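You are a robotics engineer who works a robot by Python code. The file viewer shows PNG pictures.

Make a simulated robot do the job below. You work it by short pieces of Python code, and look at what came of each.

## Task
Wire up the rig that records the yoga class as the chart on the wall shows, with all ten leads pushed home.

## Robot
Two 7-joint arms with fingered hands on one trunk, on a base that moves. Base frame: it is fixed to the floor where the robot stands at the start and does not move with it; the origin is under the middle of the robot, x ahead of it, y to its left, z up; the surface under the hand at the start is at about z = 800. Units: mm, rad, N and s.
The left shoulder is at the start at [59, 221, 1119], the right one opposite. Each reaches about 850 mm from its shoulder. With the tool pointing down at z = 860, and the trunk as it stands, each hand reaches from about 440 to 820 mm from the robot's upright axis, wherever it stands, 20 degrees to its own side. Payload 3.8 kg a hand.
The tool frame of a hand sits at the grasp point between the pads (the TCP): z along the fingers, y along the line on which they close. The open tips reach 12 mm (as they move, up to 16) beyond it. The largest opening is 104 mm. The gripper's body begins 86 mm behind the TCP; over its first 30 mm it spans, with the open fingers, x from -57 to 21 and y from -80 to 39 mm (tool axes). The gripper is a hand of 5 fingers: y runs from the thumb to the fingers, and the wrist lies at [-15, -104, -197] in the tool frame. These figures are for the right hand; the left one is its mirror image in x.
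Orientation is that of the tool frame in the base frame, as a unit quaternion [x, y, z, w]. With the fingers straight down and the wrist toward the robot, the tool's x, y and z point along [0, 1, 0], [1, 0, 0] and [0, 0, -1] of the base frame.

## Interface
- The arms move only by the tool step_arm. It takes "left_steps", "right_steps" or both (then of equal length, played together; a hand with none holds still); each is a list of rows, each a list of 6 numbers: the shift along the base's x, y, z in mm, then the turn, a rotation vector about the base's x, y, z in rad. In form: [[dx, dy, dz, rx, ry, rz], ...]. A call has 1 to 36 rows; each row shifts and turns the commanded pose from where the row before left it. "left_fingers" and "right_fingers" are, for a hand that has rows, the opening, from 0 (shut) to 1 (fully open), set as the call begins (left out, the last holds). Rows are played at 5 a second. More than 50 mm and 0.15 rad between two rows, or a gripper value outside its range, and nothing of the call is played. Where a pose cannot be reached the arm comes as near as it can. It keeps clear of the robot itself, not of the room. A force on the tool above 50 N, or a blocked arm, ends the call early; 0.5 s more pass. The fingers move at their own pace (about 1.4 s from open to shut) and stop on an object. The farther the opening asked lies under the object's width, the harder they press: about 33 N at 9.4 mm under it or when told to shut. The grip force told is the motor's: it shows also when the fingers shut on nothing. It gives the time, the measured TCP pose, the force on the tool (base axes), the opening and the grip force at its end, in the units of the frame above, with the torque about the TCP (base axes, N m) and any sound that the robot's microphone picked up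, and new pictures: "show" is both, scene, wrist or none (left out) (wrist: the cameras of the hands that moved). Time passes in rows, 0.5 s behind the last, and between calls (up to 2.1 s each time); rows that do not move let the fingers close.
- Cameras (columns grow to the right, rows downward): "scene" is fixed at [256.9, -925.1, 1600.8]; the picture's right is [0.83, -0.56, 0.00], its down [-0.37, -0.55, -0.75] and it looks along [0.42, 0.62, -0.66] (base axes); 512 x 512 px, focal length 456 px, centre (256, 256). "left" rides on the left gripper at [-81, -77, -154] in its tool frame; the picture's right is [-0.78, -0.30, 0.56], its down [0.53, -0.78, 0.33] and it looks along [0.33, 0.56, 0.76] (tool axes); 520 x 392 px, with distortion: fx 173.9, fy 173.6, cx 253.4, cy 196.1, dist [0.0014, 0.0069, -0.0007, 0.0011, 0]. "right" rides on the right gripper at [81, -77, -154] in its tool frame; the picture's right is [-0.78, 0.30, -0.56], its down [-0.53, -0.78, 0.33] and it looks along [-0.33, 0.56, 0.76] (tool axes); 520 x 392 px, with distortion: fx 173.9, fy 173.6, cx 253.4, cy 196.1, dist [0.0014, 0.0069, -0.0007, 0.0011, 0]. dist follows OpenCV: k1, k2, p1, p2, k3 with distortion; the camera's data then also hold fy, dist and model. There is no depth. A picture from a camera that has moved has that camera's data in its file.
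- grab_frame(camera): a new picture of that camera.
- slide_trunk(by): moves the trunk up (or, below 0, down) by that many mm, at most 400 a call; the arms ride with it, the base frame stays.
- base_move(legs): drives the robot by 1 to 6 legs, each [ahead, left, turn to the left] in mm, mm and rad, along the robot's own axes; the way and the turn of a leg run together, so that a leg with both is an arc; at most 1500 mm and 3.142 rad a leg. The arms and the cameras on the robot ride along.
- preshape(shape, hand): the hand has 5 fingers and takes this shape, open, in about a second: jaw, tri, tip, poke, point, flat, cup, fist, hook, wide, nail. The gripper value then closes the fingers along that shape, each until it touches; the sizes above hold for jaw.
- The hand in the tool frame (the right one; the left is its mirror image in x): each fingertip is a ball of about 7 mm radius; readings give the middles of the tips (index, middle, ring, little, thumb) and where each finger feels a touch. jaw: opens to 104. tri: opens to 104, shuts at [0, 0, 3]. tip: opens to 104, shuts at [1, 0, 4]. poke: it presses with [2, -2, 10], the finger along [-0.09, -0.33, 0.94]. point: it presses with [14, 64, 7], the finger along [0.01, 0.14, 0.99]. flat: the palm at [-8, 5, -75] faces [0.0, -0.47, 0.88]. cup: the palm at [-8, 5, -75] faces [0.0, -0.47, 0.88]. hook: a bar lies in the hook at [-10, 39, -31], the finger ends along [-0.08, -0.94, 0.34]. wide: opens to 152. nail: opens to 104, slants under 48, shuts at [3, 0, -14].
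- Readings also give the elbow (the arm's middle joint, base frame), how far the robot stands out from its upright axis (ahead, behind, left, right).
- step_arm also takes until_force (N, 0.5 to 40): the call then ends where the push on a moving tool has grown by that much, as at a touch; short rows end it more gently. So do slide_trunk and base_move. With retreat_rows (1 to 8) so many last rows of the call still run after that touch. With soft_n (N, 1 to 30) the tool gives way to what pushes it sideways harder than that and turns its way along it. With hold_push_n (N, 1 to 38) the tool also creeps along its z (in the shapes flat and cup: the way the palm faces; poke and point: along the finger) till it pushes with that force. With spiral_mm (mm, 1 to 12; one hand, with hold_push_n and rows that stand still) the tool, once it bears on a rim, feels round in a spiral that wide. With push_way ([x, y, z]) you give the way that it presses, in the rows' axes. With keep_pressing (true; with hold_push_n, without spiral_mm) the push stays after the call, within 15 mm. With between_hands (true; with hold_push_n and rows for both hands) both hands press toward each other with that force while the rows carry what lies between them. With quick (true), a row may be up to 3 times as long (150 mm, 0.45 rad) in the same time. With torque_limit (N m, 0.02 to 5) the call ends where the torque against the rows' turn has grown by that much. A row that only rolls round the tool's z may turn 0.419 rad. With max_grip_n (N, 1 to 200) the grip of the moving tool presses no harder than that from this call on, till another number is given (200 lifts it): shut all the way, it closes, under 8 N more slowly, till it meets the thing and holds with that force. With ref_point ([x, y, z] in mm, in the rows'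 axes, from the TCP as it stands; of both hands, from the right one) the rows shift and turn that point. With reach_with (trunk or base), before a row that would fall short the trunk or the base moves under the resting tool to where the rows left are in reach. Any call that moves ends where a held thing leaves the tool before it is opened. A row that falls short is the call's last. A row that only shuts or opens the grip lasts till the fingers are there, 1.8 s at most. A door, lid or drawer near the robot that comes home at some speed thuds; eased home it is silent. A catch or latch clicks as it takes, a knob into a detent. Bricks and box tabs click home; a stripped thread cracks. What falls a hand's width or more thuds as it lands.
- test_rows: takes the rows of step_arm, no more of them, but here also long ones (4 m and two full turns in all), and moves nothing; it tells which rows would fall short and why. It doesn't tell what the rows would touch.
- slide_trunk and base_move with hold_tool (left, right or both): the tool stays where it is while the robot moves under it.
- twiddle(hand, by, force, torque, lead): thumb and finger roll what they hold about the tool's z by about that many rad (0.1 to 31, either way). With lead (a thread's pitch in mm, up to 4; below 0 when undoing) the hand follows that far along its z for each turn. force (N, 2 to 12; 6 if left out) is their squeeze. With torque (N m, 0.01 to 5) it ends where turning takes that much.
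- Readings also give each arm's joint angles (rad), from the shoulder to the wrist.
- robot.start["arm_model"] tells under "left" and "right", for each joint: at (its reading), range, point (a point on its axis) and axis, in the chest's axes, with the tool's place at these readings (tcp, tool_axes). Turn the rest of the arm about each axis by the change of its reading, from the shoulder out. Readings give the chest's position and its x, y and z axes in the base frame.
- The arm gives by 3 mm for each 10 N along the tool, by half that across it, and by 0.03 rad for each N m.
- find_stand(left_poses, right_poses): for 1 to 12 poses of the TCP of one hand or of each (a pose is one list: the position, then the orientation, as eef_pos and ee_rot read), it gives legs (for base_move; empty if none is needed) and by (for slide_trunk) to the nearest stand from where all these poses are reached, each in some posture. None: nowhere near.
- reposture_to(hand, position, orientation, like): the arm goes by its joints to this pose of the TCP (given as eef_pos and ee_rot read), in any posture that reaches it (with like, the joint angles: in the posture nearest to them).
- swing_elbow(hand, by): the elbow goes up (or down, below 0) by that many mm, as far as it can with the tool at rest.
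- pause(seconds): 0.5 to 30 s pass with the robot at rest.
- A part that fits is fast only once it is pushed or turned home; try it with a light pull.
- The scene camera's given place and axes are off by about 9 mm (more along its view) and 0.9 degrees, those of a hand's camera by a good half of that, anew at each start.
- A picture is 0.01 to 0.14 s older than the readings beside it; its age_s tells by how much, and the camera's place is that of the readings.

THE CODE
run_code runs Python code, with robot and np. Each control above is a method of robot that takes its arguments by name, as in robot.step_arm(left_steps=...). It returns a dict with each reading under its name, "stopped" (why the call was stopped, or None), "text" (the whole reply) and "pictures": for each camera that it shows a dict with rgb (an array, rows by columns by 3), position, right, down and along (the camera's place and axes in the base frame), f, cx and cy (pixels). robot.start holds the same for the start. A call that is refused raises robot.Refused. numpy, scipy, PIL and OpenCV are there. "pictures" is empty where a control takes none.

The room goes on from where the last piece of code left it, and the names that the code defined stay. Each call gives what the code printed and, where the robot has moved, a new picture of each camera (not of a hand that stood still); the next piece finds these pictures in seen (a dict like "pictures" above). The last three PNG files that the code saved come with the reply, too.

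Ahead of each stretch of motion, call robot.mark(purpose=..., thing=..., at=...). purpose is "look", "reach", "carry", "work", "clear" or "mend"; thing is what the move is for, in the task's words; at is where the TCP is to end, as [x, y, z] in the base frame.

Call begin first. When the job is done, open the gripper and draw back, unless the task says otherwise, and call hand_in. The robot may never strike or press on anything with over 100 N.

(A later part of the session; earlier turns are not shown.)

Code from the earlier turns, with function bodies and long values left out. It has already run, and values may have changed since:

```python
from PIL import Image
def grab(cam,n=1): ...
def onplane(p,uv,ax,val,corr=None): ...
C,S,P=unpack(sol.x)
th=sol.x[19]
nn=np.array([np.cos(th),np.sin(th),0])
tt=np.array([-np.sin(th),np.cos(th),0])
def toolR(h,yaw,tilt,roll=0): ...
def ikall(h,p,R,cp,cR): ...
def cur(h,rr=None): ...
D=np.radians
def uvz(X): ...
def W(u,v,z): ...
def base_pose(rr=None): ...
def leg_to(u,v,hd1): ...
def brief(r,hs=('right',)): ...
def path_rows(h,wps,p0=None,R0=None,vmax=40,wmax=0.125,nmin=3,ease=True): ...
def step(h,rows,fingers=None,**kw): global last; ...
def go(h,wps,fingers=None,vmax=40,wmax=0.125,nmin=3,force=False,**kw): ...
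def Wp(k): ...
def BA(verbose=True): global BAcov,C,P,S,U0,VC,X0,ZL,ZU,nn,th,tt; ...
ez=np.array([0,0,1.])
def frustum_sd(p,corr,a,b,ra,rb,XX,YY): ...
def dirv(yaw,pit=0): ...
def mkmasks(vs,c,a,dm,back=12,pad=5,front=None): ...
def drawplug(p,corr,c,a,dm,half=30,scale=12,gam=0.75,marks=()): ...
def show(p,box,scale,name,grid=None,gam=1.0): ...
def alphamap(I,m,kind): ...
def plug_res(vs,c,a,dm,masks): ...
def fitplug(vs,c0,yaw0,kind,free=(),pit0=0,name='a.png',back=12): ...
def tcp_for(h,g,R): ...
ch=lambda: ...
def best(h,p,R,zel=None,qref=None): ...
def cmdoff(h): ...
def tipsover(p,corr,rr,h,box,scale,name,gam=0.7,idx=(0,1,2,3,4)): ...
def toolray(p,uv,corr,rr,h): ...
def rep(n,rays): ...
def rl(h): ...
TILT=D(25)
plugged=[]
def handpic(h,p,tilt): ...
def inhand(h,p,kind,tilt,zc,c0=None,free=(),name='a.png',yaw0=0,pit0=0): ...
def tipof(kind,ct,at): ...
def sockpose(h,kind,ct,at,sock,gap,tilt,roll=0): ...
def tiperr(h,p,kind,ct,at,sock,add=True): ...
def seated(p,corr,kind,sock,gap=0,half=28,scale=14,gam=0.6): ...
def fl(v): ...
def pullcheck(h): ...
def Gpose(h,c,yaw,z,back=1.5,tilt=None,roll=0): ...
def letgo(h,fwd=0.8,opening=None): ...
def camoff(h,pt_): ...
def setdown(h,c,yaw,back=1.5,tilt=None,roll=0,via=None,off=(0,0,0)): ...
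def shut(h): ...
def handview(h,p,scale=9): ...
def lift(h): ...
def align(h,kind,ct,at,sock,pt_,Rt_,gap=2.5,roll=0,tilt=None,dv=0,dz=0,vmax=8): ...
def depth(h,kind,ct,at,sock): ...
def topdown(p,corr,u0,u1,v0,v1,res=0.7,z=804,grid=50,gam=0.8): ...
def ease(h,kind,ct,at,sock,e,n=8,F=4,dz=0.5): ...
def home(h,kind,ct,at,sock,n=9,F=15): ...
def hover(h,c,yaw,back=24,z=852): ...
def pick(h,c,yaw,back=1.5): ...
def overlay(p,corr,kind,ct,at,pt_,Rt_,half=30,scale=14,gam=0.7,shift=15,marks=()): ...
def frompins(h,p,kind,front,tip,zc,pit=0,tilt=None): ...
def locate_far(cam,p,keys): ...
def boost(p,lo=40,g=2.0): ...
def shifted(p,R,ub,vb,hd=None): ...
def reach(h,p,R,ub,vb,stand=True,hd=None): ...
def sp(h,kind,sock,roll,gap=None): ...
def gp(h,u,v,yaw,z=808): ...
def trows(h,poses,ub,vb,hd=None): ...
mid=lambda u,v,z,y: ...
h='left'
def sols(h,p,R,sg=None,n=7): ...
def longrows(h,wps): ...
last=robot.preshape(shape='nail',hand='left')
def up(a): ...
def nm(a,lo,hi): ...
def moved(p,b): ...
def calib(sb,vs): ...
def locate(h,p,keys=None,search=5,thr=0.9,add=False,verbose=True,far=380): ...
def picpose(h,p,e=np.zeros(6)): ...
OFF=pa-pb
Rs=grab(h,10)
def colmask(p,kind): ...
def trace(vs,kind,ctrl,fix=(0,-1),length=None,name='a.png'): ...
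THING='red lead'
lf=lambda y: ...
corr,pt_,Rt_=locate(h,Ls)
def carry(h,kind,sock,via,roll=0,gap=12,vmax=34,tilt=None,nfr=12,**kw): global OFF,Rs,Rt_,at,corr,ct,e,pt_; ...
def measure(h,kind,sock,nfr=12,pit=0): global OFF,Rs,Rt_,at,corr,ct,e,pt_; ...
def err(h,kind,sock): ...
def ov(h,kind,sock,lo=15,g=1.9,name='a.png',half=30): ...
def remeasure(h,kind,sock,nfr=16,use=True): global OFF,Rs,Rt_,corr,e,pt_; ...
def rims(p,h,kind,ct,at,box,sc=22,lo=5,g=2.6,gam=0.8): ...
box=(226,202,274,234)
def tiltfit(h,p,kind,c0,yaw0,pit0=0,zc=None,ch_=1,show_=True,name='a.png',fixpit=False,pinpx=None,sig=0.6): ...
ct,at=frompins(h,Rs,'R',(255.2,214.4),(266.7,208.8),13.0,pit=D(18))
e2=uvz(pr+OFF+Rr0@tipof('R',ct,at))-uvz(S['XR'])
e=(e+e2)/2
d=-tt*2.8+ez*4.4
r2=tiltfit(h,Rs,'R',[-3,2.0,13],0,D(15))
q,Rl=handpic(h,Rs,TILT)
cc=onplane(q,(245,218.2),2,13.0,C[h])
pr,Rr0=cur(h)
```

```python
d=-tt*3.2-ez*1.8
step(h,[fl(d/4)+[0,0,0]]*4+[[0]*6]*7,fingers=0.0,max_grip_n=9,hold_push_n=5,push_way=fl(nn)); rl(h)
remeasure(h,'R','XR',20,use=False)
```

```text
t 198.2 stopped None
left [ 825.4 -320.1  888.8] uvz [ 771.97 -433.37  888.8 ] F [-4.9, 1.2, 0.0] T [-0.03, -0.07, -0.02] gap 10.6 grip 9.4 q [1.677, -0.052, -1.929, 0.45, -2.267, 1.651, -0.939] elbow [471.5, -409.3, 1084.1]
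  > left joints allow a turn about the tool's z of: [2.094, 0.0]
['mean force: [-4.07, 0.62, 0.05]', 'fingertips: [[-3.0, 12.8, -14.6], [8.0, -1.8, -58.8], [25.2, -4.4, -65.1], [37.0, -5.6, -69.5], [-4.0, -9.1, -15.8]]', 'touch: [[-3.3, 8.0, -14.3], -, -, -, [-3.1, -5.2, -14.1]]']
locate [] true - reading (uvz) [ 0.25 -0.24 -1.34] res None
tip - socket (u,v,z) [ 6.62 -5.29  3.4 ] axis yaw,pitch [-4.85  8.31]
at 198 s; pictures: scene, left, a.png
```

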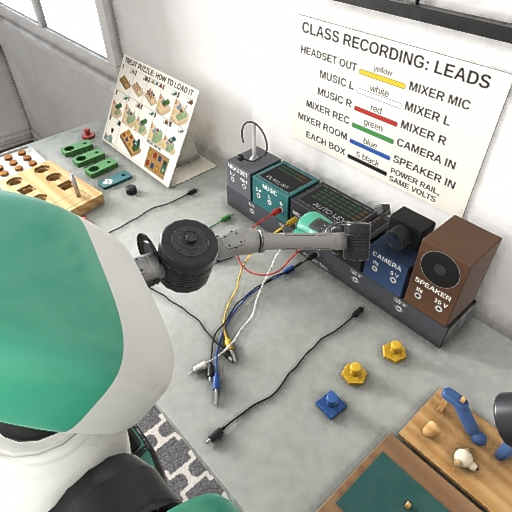

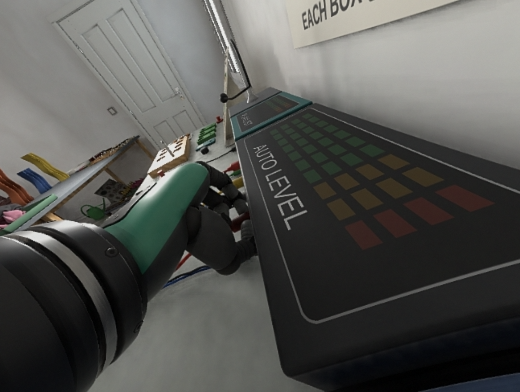

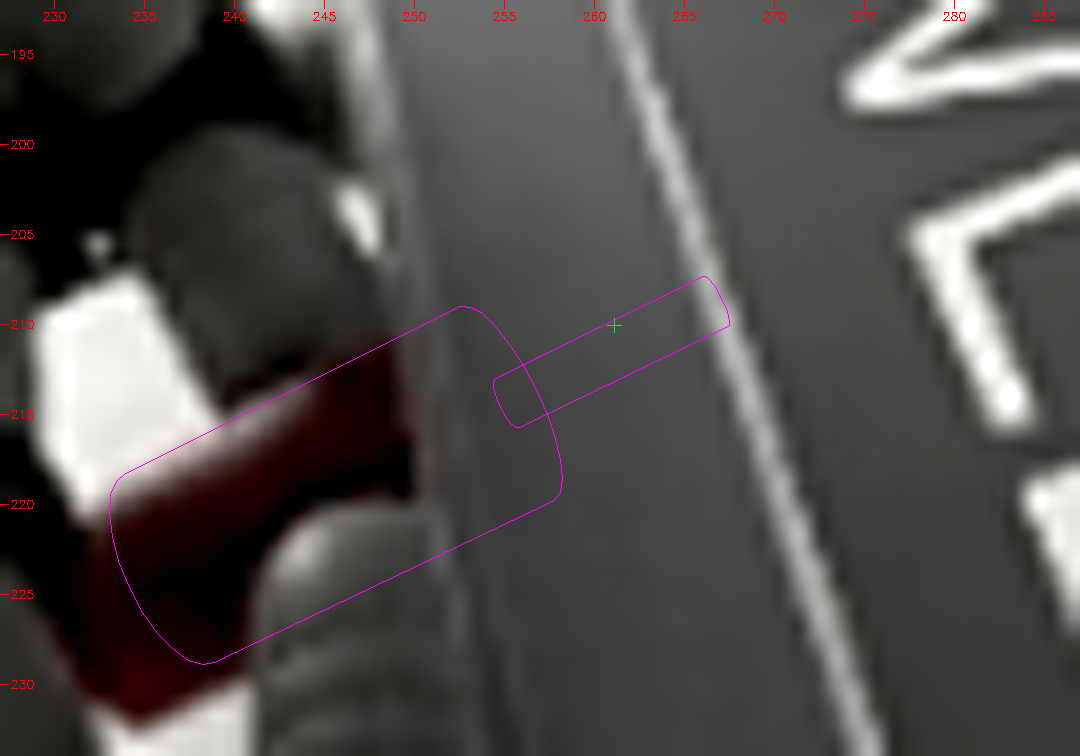

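```python
pr,Rr0=cur(h); cw=Rr0@(Rl.T@np.array([-5,2.5,13.0]))
w=(-ez*D(5.5)-tt*D(4))/5
step(h,[fl(tt*0.15)+fl(w)]*5+[[0]*6]*5,ref_point=fl(cw),max_grip_n=12,hold_push_n=7,push_way=fl(nn)); rl(h)
remeasure(h,'R','XR',20,use=False)
```

```text
t 200.7 stopped None
left [ 830.3 -316.8  887.4] uvz [ 777.29 -430.8   887.4 ] F [-5.3, 3.5, -1.3] T [-0.03, -0.07, 0.04] gap 10.4 grip 12.0 q [1.73, 0.113, -1.944, 0.771, -2.306, 1.63, -0.815] elbow [465.7, -363.8, 1096.8]
  > left joints allow a turn about the tool's z of: [2.094, -0.175]
['mean force: [-4.28, 2.22, -1.06]', 'fingertips: [[-4.5, 13.0, -14.4], [8.0, -1.8, -58.8], [25.2, -4.4, -65.1], [37.0, -5.6, -69.5], [-2.7, -9.2, -16.4]]', 'touch: [[-3.8, 8.8, -12.5], -, -, -, [-3.5, -4.5, -13.0]]']
locate [] true - reading (uvz) [-0.79 -0.53 -0.09] res None
tip - socket (u,v,z) [ 9.25 -5.23  4.79] axis yaw,pitch [-10.23  11.97]
at 201 s; pictures: scene, left, a.png
```

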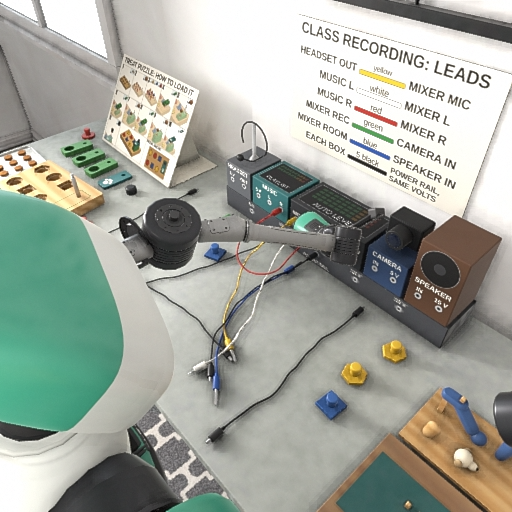

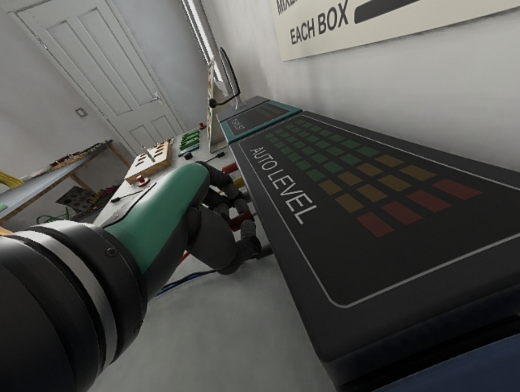

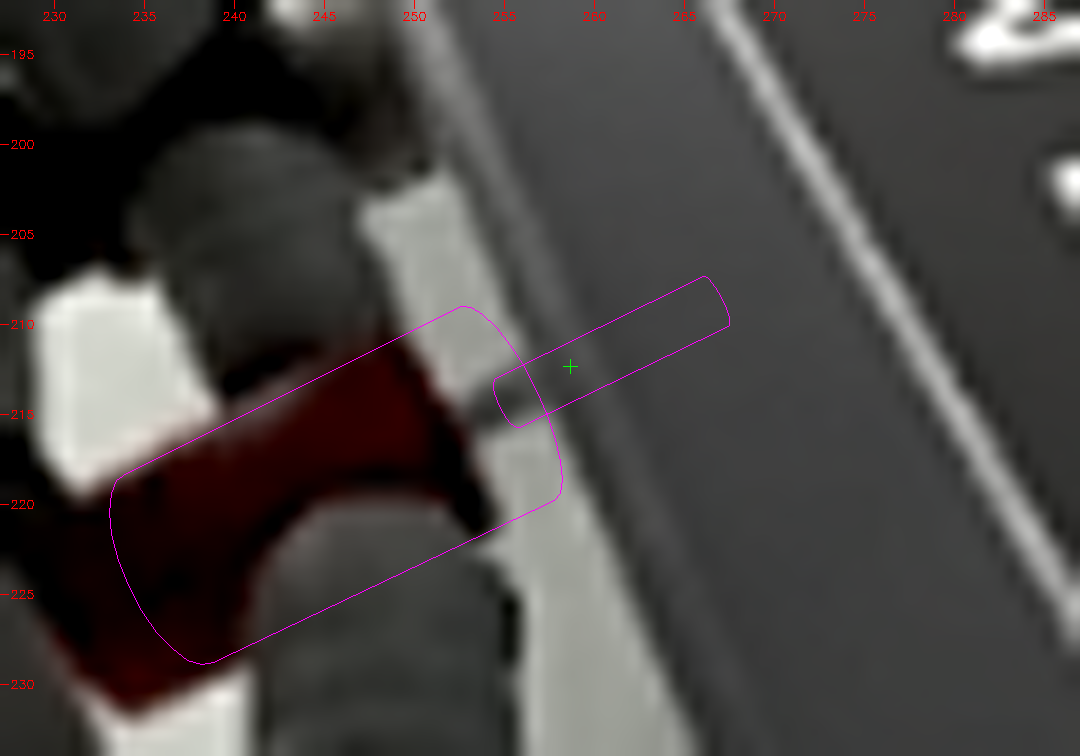

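```python
step(h,[fl(tt*0.9+ez*0)+[0,0,0]]+[[0]*6]*11,hold_push_n=19,push_way=fl(nn),max_grip_n=22); rl(h)
remeasure(h,'R','XR',16,use=False)
```

```text
t 203.2 stopped None
left [ 836.1 -316.5  886.5] uvz [ 783.07 -431.32  886.5 ] F [-18.7, 0.7, -1.7] T [0.04, -0.3, 0.13] gap 9.1 grip 21.0 q [1.709, 0.063, -1.946, 0.661, -2.306, 1.595, -0.848] elbow [466.9, -373.3, 1092.0]
  > left joints allow a turn about the tool's z of: [1.92, 0.0]
  > heard: snap
['mean force: [-12.79, 1.35, -1.77]', 'fingertips: [[-4.5, 13.0, -14.4], [8.0, -1.8, -58.8], [25.2, -4.4, -65.1], [37.0, -5.6, -69.5], [-1.8, -9.2, -16.9]]', 'touch: [[-6.2, 10.2, -11.5], -, -, -, [-4.4, -4.5, -12.8]]']
locate [] true - reading (uvz) [1.15 1.02 1.34] res None
tip - socket (u,v,z) [16.94 -4.12  5.39] axis yaw,pitch [-9.99 12.17]
at 203 s; pictures: scene, left, a.png
```

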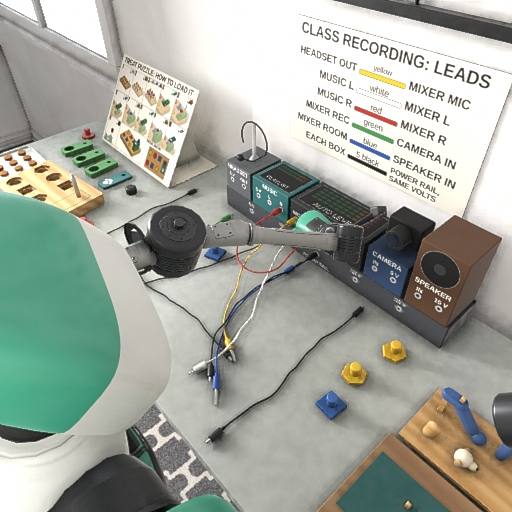

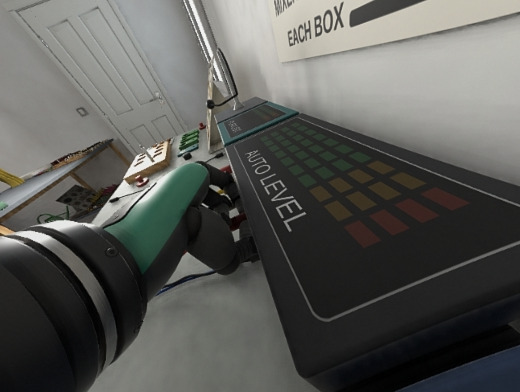

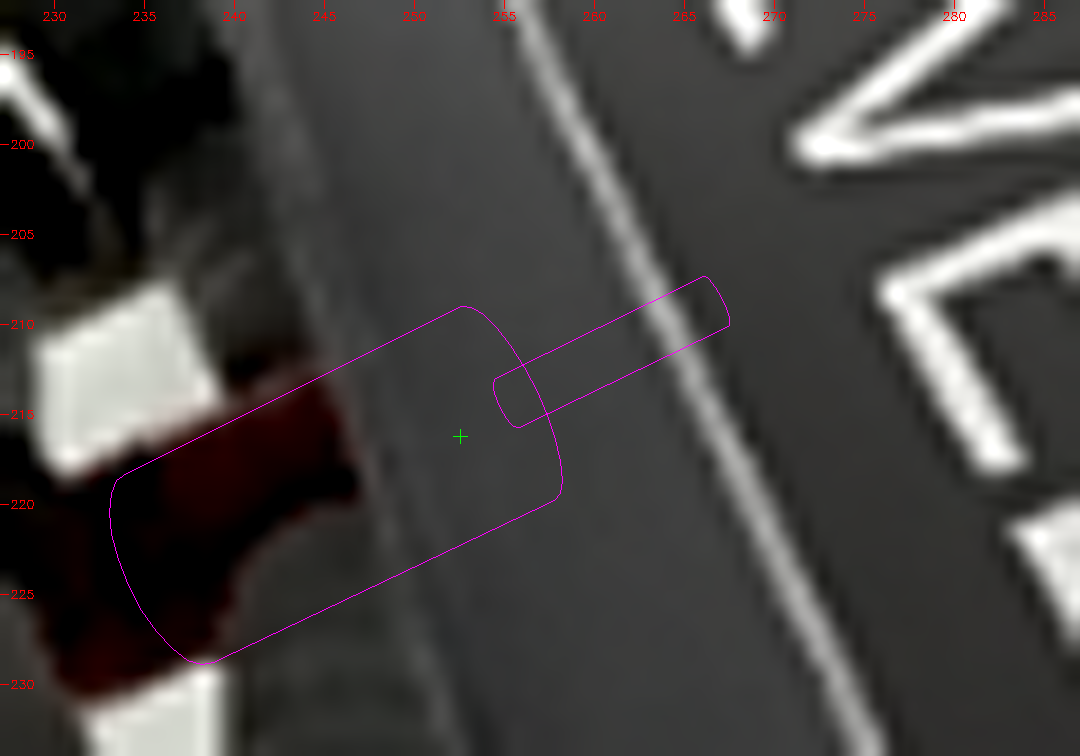

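```python
pullcheck(h); plugged.append('XR'); letgo(h)
def go2(wl,wr,dl=0,dr=0,vl=34,vr=34,fl_=None,fr_=None,move=True,**kw):
    global last
    a=[[0]*6]*dl+path_rows('left',wl,vmax=vl); b=[[0]*6]*dr+path_rows('right',wr,vmax=vr); n=max(len(a),len(b))
    a+=[[0]*6]*(n-len(a)); b+=[[0]*6]*(n-len(b))
    t=robot.test_rows(left_steps=a,right_steps=b)['text'].split('\n')[0]; print(n,t)
    if 'every row is in reach' not in t or not move: return None
    if fl_ is not None: kw['left_fingers']=fl_
    if fr_ is not None: kw['right_fingers']=fr_
    last=robot.step_arm(left_steps=a,right_steps=b,**kw); brief(last,('left','right')); return last
Sx=grab('scene',12)
cK,yK,_,_=fitplug([(Sx,C['scene'])],W(740,-608,806.1),th,'K',back=-3,name='b.png')
p0,R0=cur('left')
wl=[(p0-nn*16+ez*16,R0),(p0-nn*60+ez*65,R0),(W(620,-300,1030),toolR('left',th-D(15),TILT,D(5))),(W(540,-150,1050),toolR('left',th-D(30),TILT,0))]
pH,RH=hover('right',cK,yK)
wr=[(W(620,-800,1010),toolR('right',th+D(5),TILT)),(pH-nn*15+ez*60-tt*10,RH),(pH,RH)]
THING='black lead for the speaker'
robot.mark(purpose='reach',thing=THING,at=fl(Gpose('right',cK,yK,807)[0]))
go2(wl,wr,dr=7)
h='right'
Rs=grab(h,6); corr,pt_,Rt_=locate(h,Rs); OFF=pt_-picpose(h,Rs)[0]; print('OFF',uvz(OFF))
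c1,y1,_,_=fitplug([(Rs,C[h])],cK,yK,'K',back=-3)
```

```text
t 204.5 stopped None
left [ 833.6 -317.   886.5] uvz [ 780.53 -431.46  886.5 ] F [5.4, 3.3, -2.0] T [-0.05, 0.1, 0.06] gap 8.4 grip 22.2 q [1.726, 0.103, -1.946, 0.744, -2.306, 1.618, -0.826] elbow [468.0, -364.5, 1096.4]
  > left joints allow a turn about the tool's z of: [2.094, -0.175]
moved back 2.5 mean F [-0.82, 3.43, -0.92]
t 206.2 stopped None
left [ 832.  -318.5  889.2] uvz [ 778.73 -432.72  889.2 ] F [0.1, -0.2, 0.2] T [0.02, 0.0, 0.01] gap 26.2 grip 0.1 q [1.728, 0.101, -1.946, 0.749, -2.306, 1.62, -0.824] elbow [468.0, -364.5, 1096.4]
  > left joints allow a turn about the tool's z of: [2.094, -0.175]
plug K uvz [ 740.18 -611.19  806.1 ] yaw rel 2.3 pit 0.0 {'L': 24.0, 'D': 12.2, 'pl': 9.5, 'pd': 5.5} rms 0.28
26 right hand would fall short: row 26 (row 26: joint 2 at its end (1 is at the shoulder); short by 7.0 mm and 0.0 rad; the last pose is in reach with the trunk moved by -150.0 mm; with reach_with the robot looks for a place from which the rows are in reach)
locate [] true - reading (uvz) [ 0.3  -1.83 -0.78] res None
OFF [0. 0. 0.]
Traceback (most recent call last):
  File "code122", line 22, in <module>
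    c1,y1,_,_=fitplug([(Rs,C[h])],cK,yK,'K',back=-3)
              ~~~~~~~^^^^^^^^^^^^^^^^^^^^^^^^^^^^^^^
  File "code17", line 35, in fitplug
    ms=[(XX,YY,m,alphamap(I,m,kind)) for XX,YY,m,I in mkmasks(vs,c,dirv(yaw,pit),dm,back=back,pad=7 if it==0 else 4.5,front=5)]
                 ~~~~~~~~^^^^^^^^^^
  File "code17", line 18, in alphamap
    lo=np.percentile(lum[m],15); hi=np.percentile(lum[m],75); t=lo+0.45*(hi-lo); return np.clip(0.5+(t-lum)/(0.6*(hi-lo)+1),0,1)
IndexError: index -1 is out of bounds for axis 0 with size 0
at 206 s; pictures: scene, left, b.png
```

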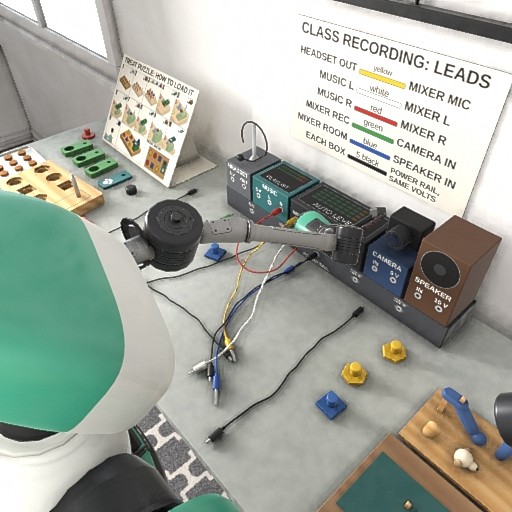

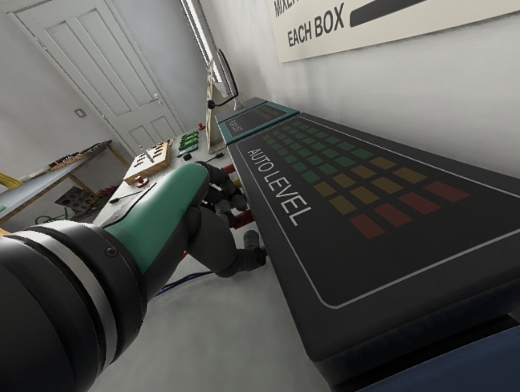

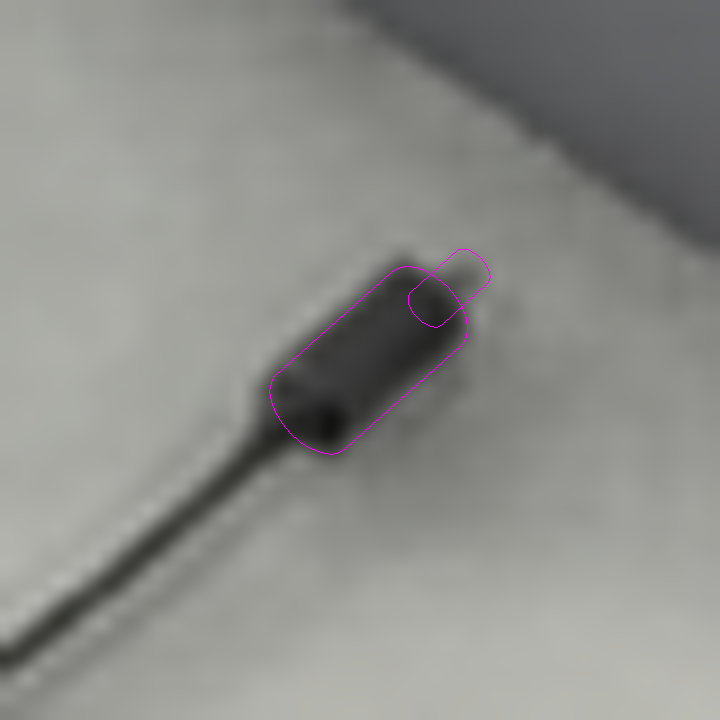

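```python
def reach2(h,p,R,ub,vb,hd=None):
    p2,R2=shifted(p,R,ub,vb,hd)
    Q,mar,El,sl=ikall(h,p2,R2,*ch())
    if Q is None: return '%4d   -  '%sl
    ok=(Q[:,1]<1.5)&(np.sign(Q[:,5])==(-1 if h=='right' else 1))&(El[:,2]>930)
    return '%4d %5.2f'%(sl,np.where(ok,mar,-9).max())
Rh='right';Lh='left'
jobs=[('K5f',Rh,gp(Rh,740,-611,2)),('P5',Rh,sp(Rh,'K','P5',-11)),('K5n',Rh,gp(Rh,355,-620,180)),('S15',Rh,sp(Rh,'K','S15',5)),('Bn',Rh,gp(Rh,395,-535,227)),('SIN',Rh,sp(Rh,'B','SIN',-16)),
('C5',Rh,sp(Rh,'K','C5',0)),('CIN',Rh,sp(Rh,'G','CIN',15)),('X12',Rh,sp(Rh,'K','X12',18)),('XROOM',Rh,sp(Rh,'B','XROOM',18)),('XREC',Rh,sp(Rh,'G','XREC',18)),('P4r',Rh,sp(Rh,'K','P4',0)),('K4l',Rh,gp(Rh,435,-92,90)),('Gn',Rh,gp(Rh,330,-141,180)),('Gf',Rh,gp(Rh,740,-142,0)),('Wl',Rh,gp(Rh,402,-475,143)),('MLr',Rh,sp(Rh,'W','ML',-18)),
('Wl',Lh,gp(Lh,402,-475,143)),('ML',Lh,sp(Lh,'W','ML',-18)),('K4r',Lh,gp(Lh,452,-505,-100)),('P4',Lh,sp(Lh,'K','P4',-25)),('K1f',Lh,gp(Lh,746,26,0)),('P1',Lh,sp(Lh,'K','P1',0)),('Y',Lh,gp(Lh,470,-483,-115)),('HOUT',Lh,sp(Lh,'Y','HOUT',-15)),('Gf',Lh,gp(Lh,740,-142,0)),('XREC',Lh,sp(Lh,'G','XREC',18))]
vbs=(-150,-250,-350,-420,-490,-560,-650)
print('       ',' | '.join('%10d'%v for v in vbs))
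for nm_,hh,(p,R) in jobs: print('%5s %s'%(nm_,hh[0]),' | '.join(reach2(hh,p,R,55,vb) for vb in vbs))
```

```text
-150 |       -250 |       -350 |       -420 |       -490 |       -560 |       -650
  K5f r   59  0.80 |   76  0.63 |   74  0.50 |   63  0.44 |   43  0.42 |   15  0.28 |  -29   -  
   P5 r   15  0.60 |   36  0.72 |   40  0.58 |   33  0.53 |   17  0.47 |   -4   -   |  -44   -  
  K5n r  115  0.31 |  178  0.47 |  227  0.55 |  248  0.46 |  258  0.43 |  254  0.44 |  230  0.54
  S15 r  -15   -   |   24  0.72 |   49  0.74 |   56  0.65 |   55  0.57 |   45  0.51 |   21  0.43
   Bn r  149  0.31 |  174  0.42 |  178  0.51 |  167  0.55 |  146  0.61 |  117  0.58 |   68  0.36
  SIN r   20  0.68 |   45  0.66 |   52  0.53 |   47  0.47 |   33  0.44 |   12  0.34 |  -25   -  
   C5 r   30  0.79 |   51  0.68 |   55  0.60 |   48  0.53 |   32  0.50 |    9  0.29 |  -30   -  
  CIN r   33  0.81 |   54  0.73 |   57  0.60 |   49  0.54 |   33  0.50 |   10  0.29 |  -30   -  
  X12 r   44  0.80 |   57  0.68 |   53  0.55 |   40  0.51 |   18  0.40 |   -9   -   |  -54   -  
XROOM r   52  0.75 |   58  0.63 |   48  0.52 |   30  0.49 |    5  0.23 |  -26   -   |  -75   -  
 XREC r   56  0.72 |   56  0.58 |   39  0.51 |   18  0.39 |  -10   -   |  -44   -   |  -97   -  
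  P4r r   40  0.76 |   46  0.61 |   34  0.53 |   16  0.44 |   -8   -   |  -39   -   |  -88   -  
  K4l r  303  0.25 |  237  0.51 |  158  0.32 |   99  0.07 |   37 -0.23 |  -25   -   | -108   -  
   Gn r  258  0.43 |  213  0.61 |  150  0.50 |  100  0.26 |   45 -0.03 |  -12   -   |  -89   -  
   Gf r  -17   -   |  -74   -   | -139   -   | -190   -   | -243   -   | -298   -   | -372   -  
   Wl r  208  0.63 |  259  0.42 |  286  0.32 |  288  0.31 |  275  0.36 |  250  0.46 |  202  0.66
  MLr r   -1   -   |  -48   -   | -105   -   | -150   -   | -199   -   | -251   -   | -321   -  
   Wl l  -65   -   |    7 -0.09 |   70  0.39 |  108  0.62 |  139  0.67 |  161  0.66 |  174  0.57
   ML l  -62   -   |  -10   -   |   28  0.50 |   46  0.65 |   57  0.67 |   58  0.72 |   48  0.78
  K4r l   72  0.01 |  154  0.31 |  227  0.27 |  271  0.16 |  304  0.13 |  325  0.17 |  329  0.16
   P4 l -246   -   | -174   -   | -107   -   |  -66   -   |  -29   -   |    1  0.16 |   31  0.57
  K1f l   48  0.55 |   66  0.62 |   66  0.61 |   55  0.62 |   36  0.63 |   10  0.53 |  -32   -  
   P1 l  -64   -   |  -15   -   |   20  0.48 |   37  0.60 |   45  0.65 |   45  0.65 |   32  0.65
    Y l   80  0.14 |  155  0.43 |  218  0.37 |  253  0.40 |  276  0.35 |  287  0.31 |  279  0.32
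 HOUT l  -14   -   |   25  0.47 |   50  0.65 |   58  0.66 |   58  0.72 |   48  0.77 |   24  0.72
   Gf l  -10   -   |   32  0.45 |   61  0.56 |   72  0.62 |   74  0.59 |   66  0.58 |   44  0.64
 XREC l -274   -   | -199   -   | -130   -   |  -87   -   |  -47   -   |  -13   -   |   20  0.40
at 206 s; pictures: none, as the robot has not moved
```

```python
vb0=uvz(np.r_[base_pose()[0],0])[1]; dv=-390-vb0; print(dv)
p0,R0=cur('left')
wl=[(p0-nn*16+ez*16,R0),(p0-nn*60+ez*65,R0),(W(620,-400,1020),toolR('left',th-D(15),TILT,D(5))),(W(520,-90-dv,1050),toolR('left',th-D(40),TILT,0))]
pH,RH=hover('right',cK,yK)
wr=[(pH-nn*30+ez*100-tt*dv,RH)]
robot.mark(purpose='clear',thing='red lead',at=fl(wl[-1][0]))
r=go2(wl,wr,dr=4)
if r:
    Sx=grab('scene',8)
    Image.fromarray(np.hstack([seated(Sx,C['scene'],'R','XR',half=25,scale=14),seated(Sx,C['scene'],'W','XL',half=25,scale=14)])).save('b.png')
    robot.mark(purpose='reach',thing=THING,at=fl(Gpose('right',cK,yK,807)[0]))
    last=robot.base_move(legs=[leg_to(55,-390,th)]); brief(last,('left','right')); print(uvz(np.r_[base_pose()[0],0]),base_pose()[1]-th)
    h='right'
    if go(h,[(pH,RH)],vmax=30):
        Rs=grab(h,6); corr,pt_,Rt_=locate(h,Rs); OFF=pt_-picpose(h,Rs)[0]; print('OFF',uvz(OFF))
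        c1,y1,_,_=fitplug([(Rs,C[h])],cK,yK,'K',back=-3)
```

```text
263.3920557484644
14 every row is in reach
t 209.5 stopped None
left [ 564.8 -276.7 1049.9] uvz [ 520.1  -353.63 1049.9 ] F [-0.1, 0.1, 0.6] T [-0.02, 0.0, 0.02] gap 26.2 grip 0.0 q [2.269, 1.51, -1.721, 2.382, -1.997, 1.527, -1.295] elbow [178.2, -118.3, 1134.1]
right [ 808.4 -771.5  937.9] uvz [ 691.44 -877.86  937.9 ] F [0.6, 0.1, -0.4] T [0.01, -0.04, -0.03] gap 25.7 grip 0.1 q [1.344, 0.564, -1.051, 1.58, 0.422, -1.998, 2.269] elbow [501.5, -944.3, 1024.9]
  > left joints allow a turn about the tool's z of: [1.222, -4.887]
  > right joints allow a turn about the tool's z of: [0.698, -2.094]
t 211.9 stopped None
left [ 529.2  -16.  1048.1] uvz [ 521.65  -90.52 1048.1 ] F [-0.2, 0.1, -0.2] T [-0.01, 0.01, 0.01] gap 26.2 grip 0.0 q [2.269, 1.511, -1.723, 2.381, -1.998, 1.527, -1.295] elbow [140.9, 143.6, 1136.7]
right [ 768.9 -510.7  937.5] uvz [ 689.14 -614.09  937.5 ] F [-0.4, 0.6, 0.5] T [-0.02, 0.02, -0.01] gap 25.7 grip 0.1 q [1.344, 0.564, -1.049, 1.581, 0.422, -1.998, 2.267] elbow [467.3, -686.8, 1023.0]
[  56.69 -388.89    0.  ] 0.004129020274941858
6 every row is in reach
t 213.7 stopped None
right [ 798.6 -508.   840.7] uvz [ 718.92 -615.61  840.7 ] F [-0.1, -0.4, 0.1] T [0.02, -0.01, 0.02] gap 25.7 grip 0.1 q [1.246, 0.483, -1.119, 1.36, 0.339, -1.775, 2.318] elbow [458.6, -662.0, 995.3]
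  > right joints allow a turn about the tool's z of: [1.222, -2.094]
locate ['X12', 'CIN', 'C5', 'SIN', 'S15', 'P4', 'P5'] true - reading (uvz) [ 0.98 -0.1   2.03] res 0.31
OFF [ 0.36 -0.54 -0.74]
plug K uvz [ 741.3  -609.74  806.1 ] yaw rel 1.8 pit 0.0 {'L': 24.0, 'D': 12.2, 'pl': 9.5, 'pd': 5.5} rms 0.85
at 214 s; pictures: scene, right, left, b.png, a.png
```

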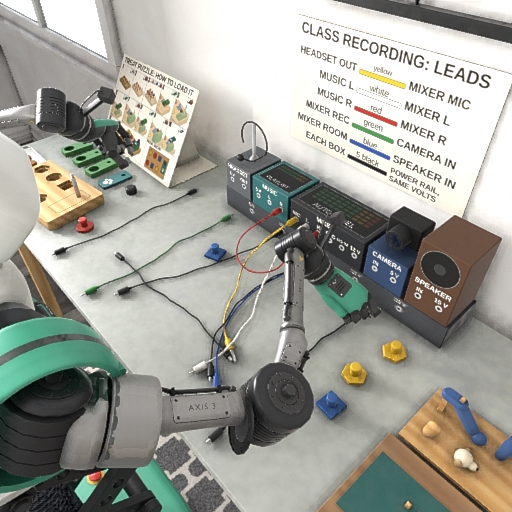

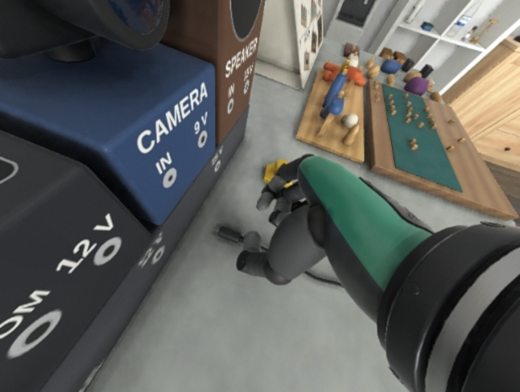

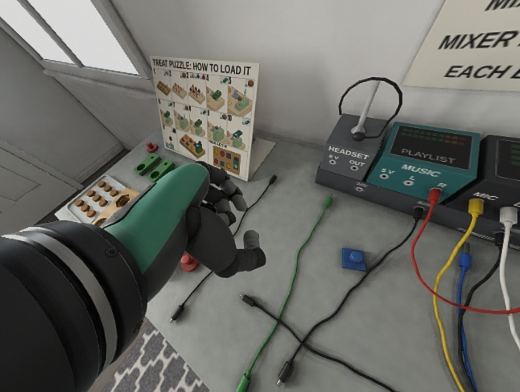

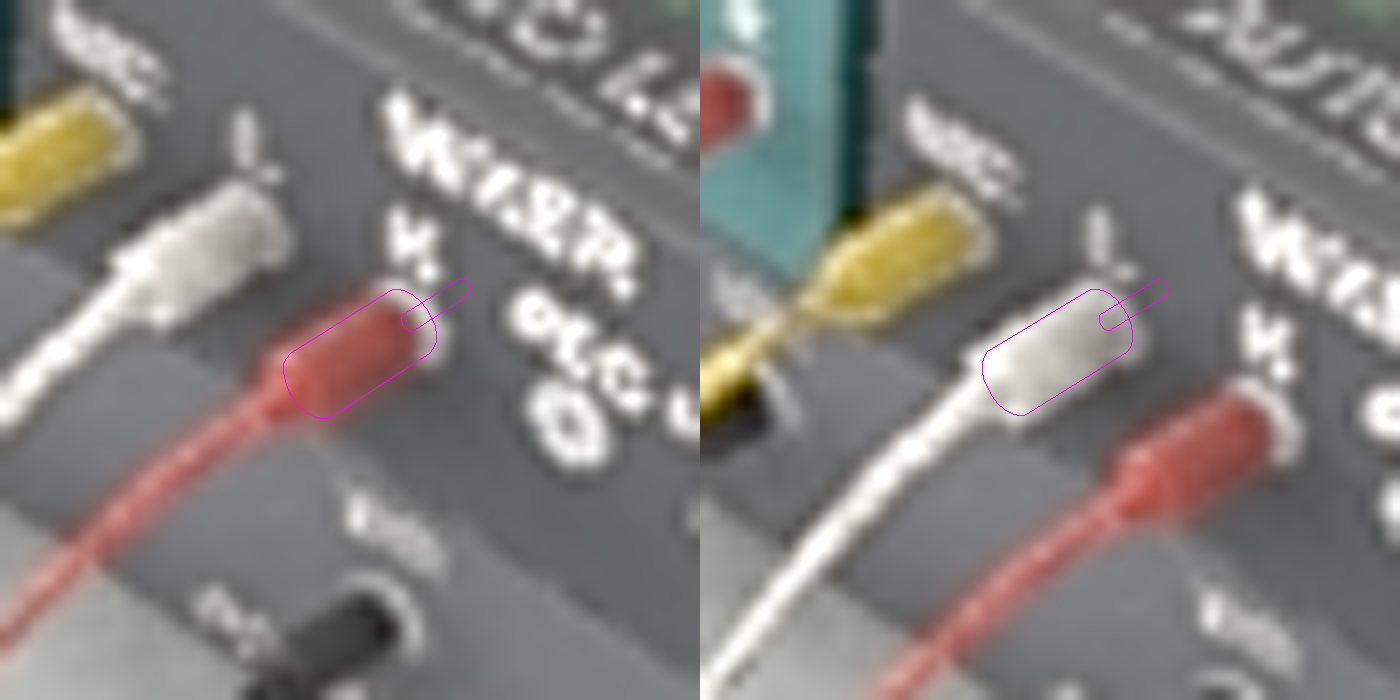

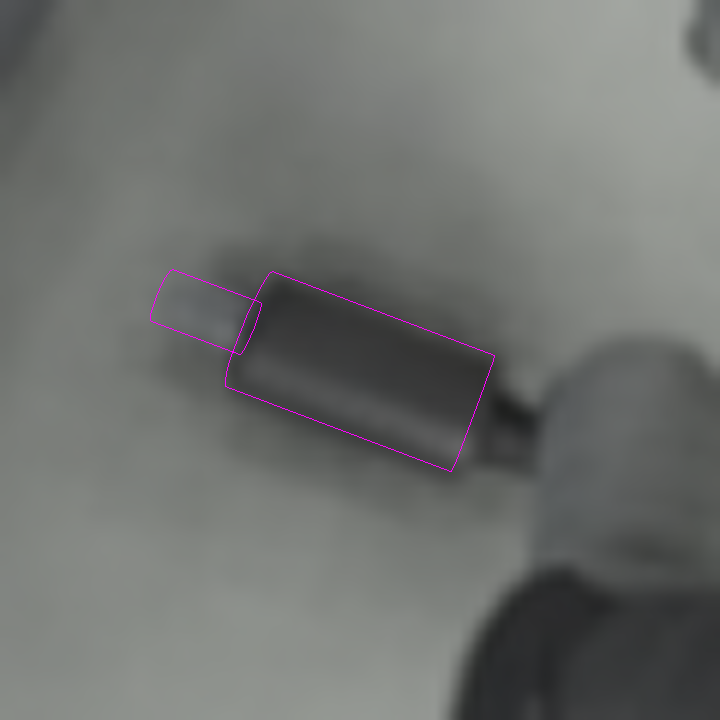

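```python
ok=pick(h,c1,y1); print(ok)
if ok:
    ok=carry(h,'K','P5',[(W(735,-645,838),0,0.6)],roll=D(-11),gap=12,vmax=25,nfr=6)
    Sx=grab('scene',8); show(Sx,(330,225,450,335),9,'b.png',10,0.7); print(uvz(np.array(Rs['position'])))
```

```text
5 every row is in reach
t 215.2 stopped None
right [ 823.4 -501.   799.3] uvz [ 744.46 -612.18  799.3 ] F [-0.9, -0.1, 0.4] T [0.03, 0.05, -0.01] gap 25.7 grip 0.0 q [1.232, 0.374, -1.14, 1.134, 0.284, -1.642, 2.328] elbow [464.0, -630.2, 989.3]
  > right joints allow a turn about the tool's z of: [0.873, -3.665]
t 216.8 stopped None
right [ 824.2 -499.9  793.7] uvz [ 745.41 -611.2   793.7 ] F [-0.1, -0.9, 3.2] T [0.03, 0.02, 0.0] gap 25.7 grip 0.0 q [1.223, 0.368, -1.14, 1.122, 0.278, -1.628, 2.332] elbow [461.8, -633.8, 984.3]
  > right joints allow a turn about the tool's z of: [0.873, -3.665]
['mean force: [-0.05, -0.16, 0.57]', 'fingertips: [[2.3, 19.7, -13.4], [-9.0, -3.7, -46.6], [-25.4, -7.3, -55.5], [-37.1, -8.9, -61.9], [3.0, -19.9, -15.5]]', 'touch: [[-2.8, 19.4, -8.5], -, -, -, [-1.9, -21.9, -8.7]]']
G [ 741.5  -609.77  807.34]
t 218.5 stopped None
right [ 823.7 -499.8  793.5] uvz [ 744.93 -611.03  793.5 ] F [-0.3, 0.5, 3.9] T [-0.02, -0.01, -0.05] gap 9.0 grip 5.0 q [1.223, 0.368, -1.141, 1.122, 0.278, -1.63, 2.334] elbow [462.2, -631.9, 983.5]
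  > right joints allow a turn about the tool's z of: [0.873, -3.665]
['mean force: [0.09, 0.02, 2.81]', 'fingertips: [[3.3, 10.2, -13.7], [-8.6, -3.6, -50.9], [-25.0, -7.4, -59.0], [-36.0, -8.3, -65.1], [3.2, -12.1, -16.2]]', 'touch: [[3.1, 6.4, -12.3], -, -, -, [1.8, -9.0, -14.3]]']
G [ 741.02 -609.58  807.14]
True
t 219.6 stopped None
right [ 824.4 -500.7  811.6] uvz [ 745.49 -612.02  811.6 ] F [0.7, 0.3, 0.2] T [-0.05, 0.01, -0.03] gap 7.7 grip 3.0 q [1.241, 0.38, -1.124, 1.155, 0.284, -1.667, 2.311] elbow [465.1, -631.8, 988.9]
  > right joints allow a turn about the tool's z of: [0.873, -2.443]
['fingertips: [[3.2, 9.9, -12.9], [-8.6, -4.1, -53.9], [-24.8, -6.0, -61.8], [-37.3, -6.9, -67.0], [3.4, -13.4, -15.6]]', 'touch: [[2.7, 4.3, -13.2], -, -, -, [2.7, -7.6, -15.2]]']
6 every row is in reach
t 221.3 stopped None
right [ 846.2 -563.5  825.5] uvz [ 758.21 -677.27  825.5 ] F [1.0, -0.9, 0.0] T [-0.01, -0.01, 0.0] gap 8.6 grip 4.4 q [1.278, 0.41, -1.175, 1.068, 0.176, -1.665, 2.244] elbow [467.6, -640.5, 996.8]
  > right joints allow a turn about the tool's z of: [0.698, -2.094]
['fingertips: [[3.3, 10.6, -13.7], [-8.2, -3.4, -56.6], [-24.7, -4.0, -62.4], [-35.8, -6.8, -68.4], [3.4, -13.4, -15.6]]', 'touch: [[3.5, 4.4, -13.9], -, -, -, [2.6, -8.7, -15.6]]']
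locate ['CIN', 'C5', 'SIN', 'S15', 'P5'] true - reading (uvz) [-1.61  0.15  0.92] res 0.16
OFF [-0.87  0.12  0.43]
in hand (level frame) [-2.48 -0.5  11.2 ] rel G [ 1.35 -2.   -2.46] yaw -0.6 rms 0.72
tip - socket (u,v,z) [-13.71   1.08   2.94] axis yaw,pitch [-0.64  0.28]
[ 765.46 -568.3   981.8 ]
at 221 s; pictures: scene, right, a.png, b.png
```

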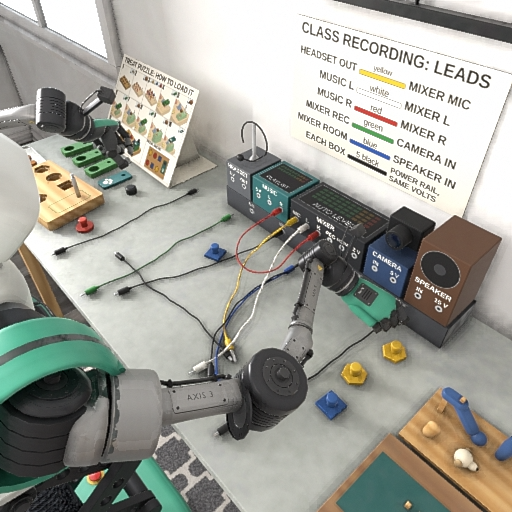

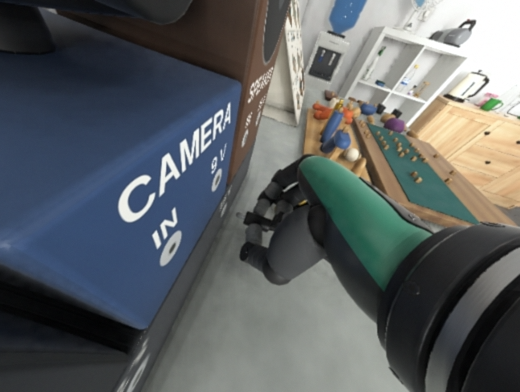

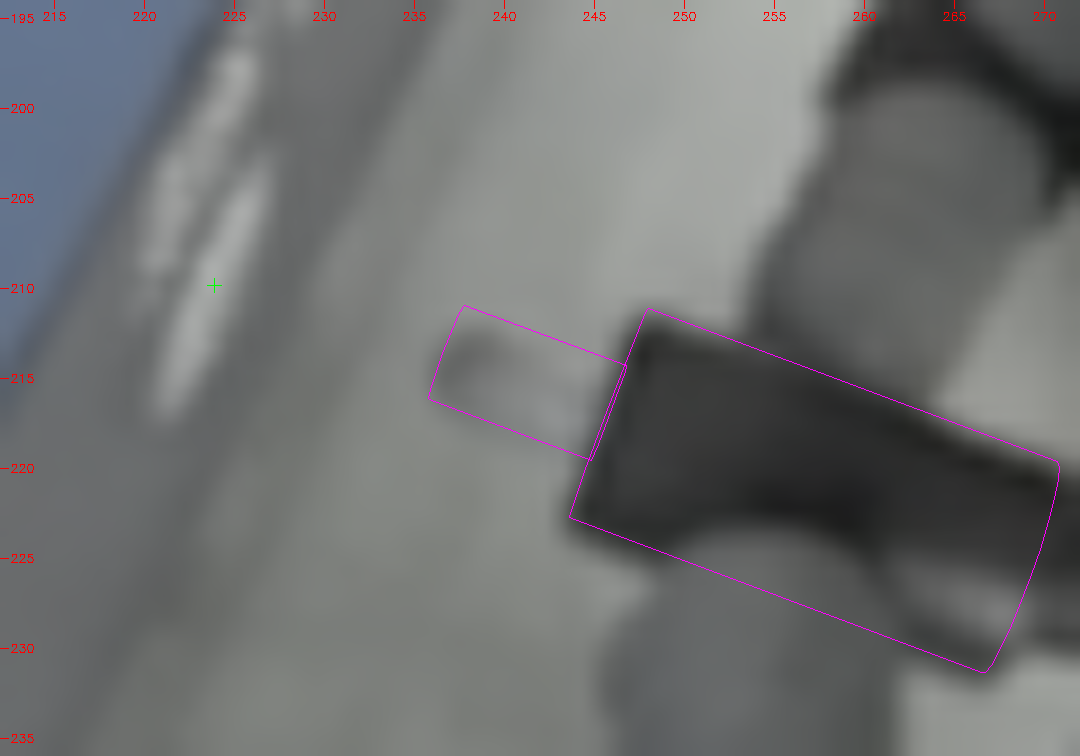

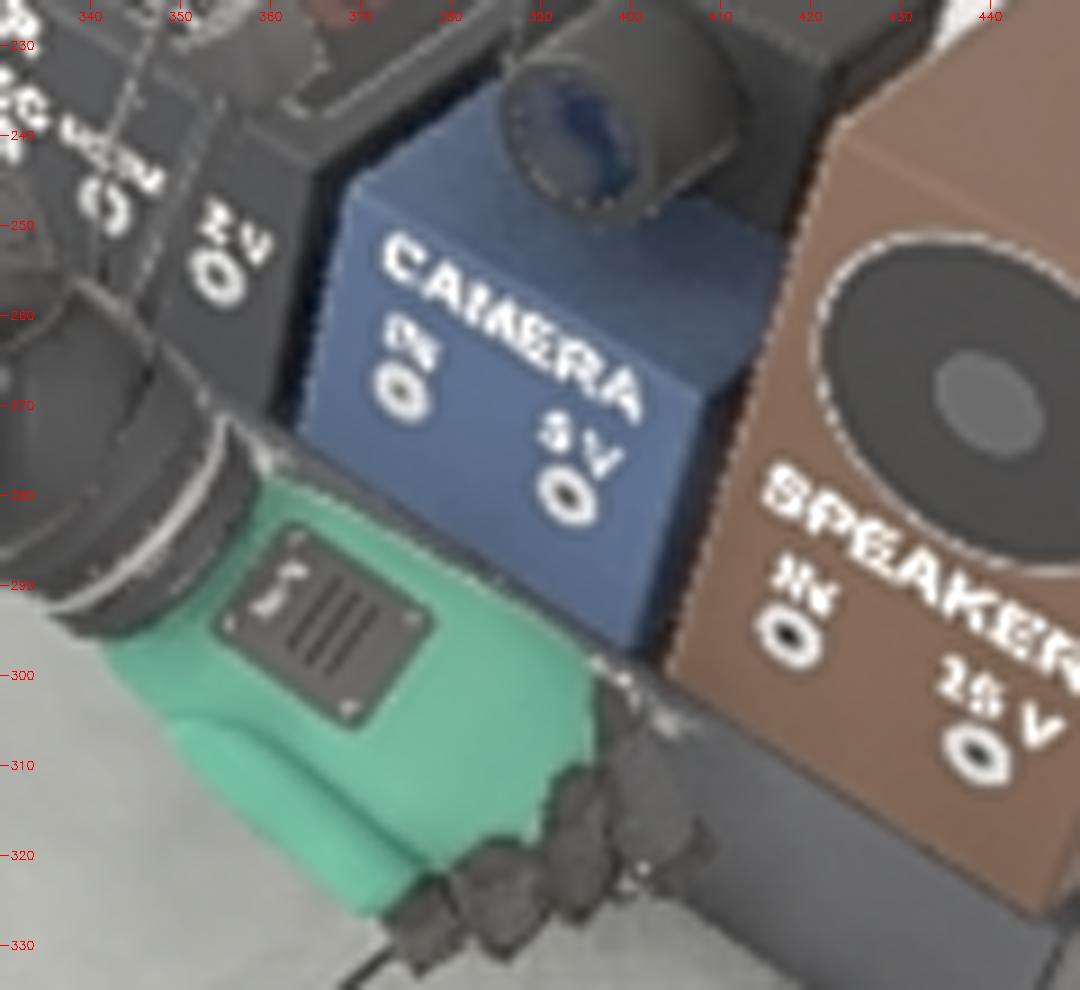

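```python
ct,at=frompins(h,Rs,'K',(245.6,217.4),(236.8,214.2),11.7); e=err(h,'K','P5')
align(h,'K',ct,at,'P5',pt_,Rt_,gap=3,roll=D(-11)); remeasure(h,'K','P5',6)
```

```text
pin length 9.2 centre [-2.44  0.17 11.7 ] yaw 0.1
tip - socket (u,v,z) [-13.67   2.07   3.26] axis yaw,pitch [-0.01  0.16]
t 222.6 stopped None
right [ 856.  -564.2  822.8] uvz [ 767.82 -679.35  822.8 ] F [0.3, -0.9, 0.1] T [0.0, -0.01, 0.0] gap 8.3 grip 4.6 q [1.29, 0.375, -1.173, 0.986, 0.169, -1.621, 2.234] elbow [473.7, -630.7, 1002.2]
  > right joints allow a turn about the tool's z of: [0.524, -2.094]
locate ['CIN', 'C5', 'SIN', 'S15', 'P5'] true - reading (uvz) [-0.77 -0.48 -0.04] res 0.43
new OFF [-0.4   1.33 -1.13] old [-0.87  0.12  0.43]
tip - socket (u,v,z) [-3.46 -1.17  0.37] axis yaw,pitch [0.12 0.15]
at 223 s; pictures: scene, right, a.png
```

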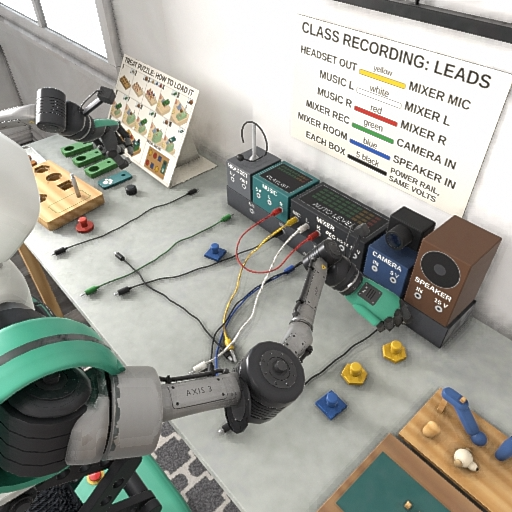

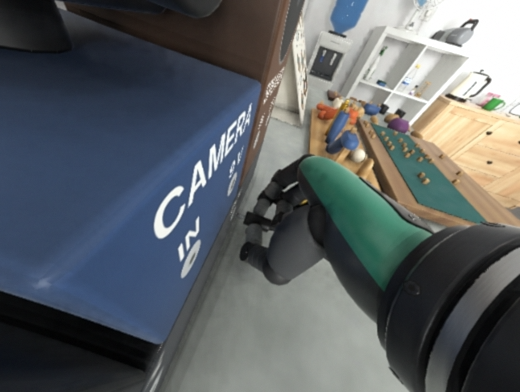

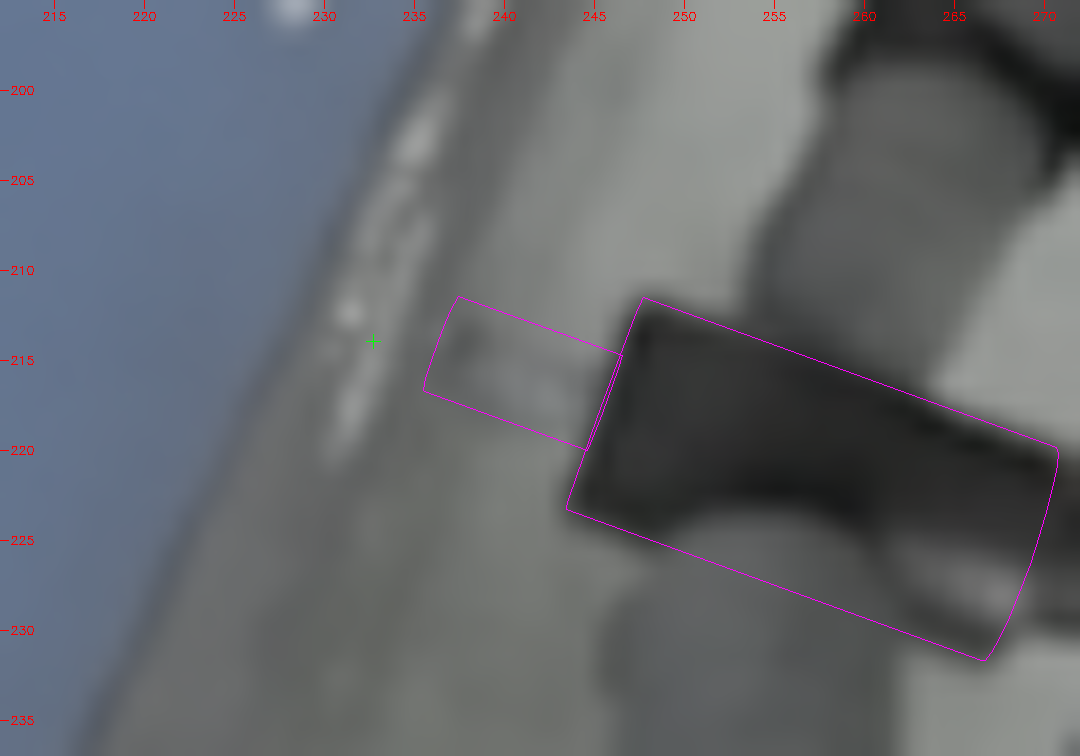

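```python
ease(h,'K',ct,at,'P5',np.array([-3.3,-0.4,-0.2]),n=10,F=4.5,dz=0.0); remeasure(h,'K','P5',6,use=False)
```

```text
t 225.0 stopped None
right [ 861.2 -563.9  822.6] uvz [ 773.01 -679.78  822.6 ] F [-3.8, -0.6, 0.1] T [0.02, -0.02, 0.0] gap 7.8 grip 9.8 q [1.302, 0.349, -1.173, 0.939, 0.166, -1.6, 2.227] elbow [475.1, -625.1, 1000.0]
  > right joints allow a turn about the tool's z of: [0.524, -2.094]
['mean force: [-1.61, -0.57, -0.02]', 'fingertips: [[2.8, 10.5, -13.9], [-8.3, -2.1, -59.4], [-24.9, -3.8, -65.1], [-37.0, -5.6, -70.0], [2.3, -13.0, -16.3]]', 'touch: [[3.2, 5.6, -13.8], -, -, -, [3.1, -7.0, -15.0]]']
tip by readings [ 2.69 -0.55 -0.49]
locate ['CIN', 'C5', 'SIN'] true - reading (uvz) [-0.4   0.89  0.42] res 0.08
tip - socket (u,v,z) [ 2.14 -0.15 -0.09] axis yaw,pitch [0.09 0.31]
at 225 s; pictures: scene, right, a.png
```

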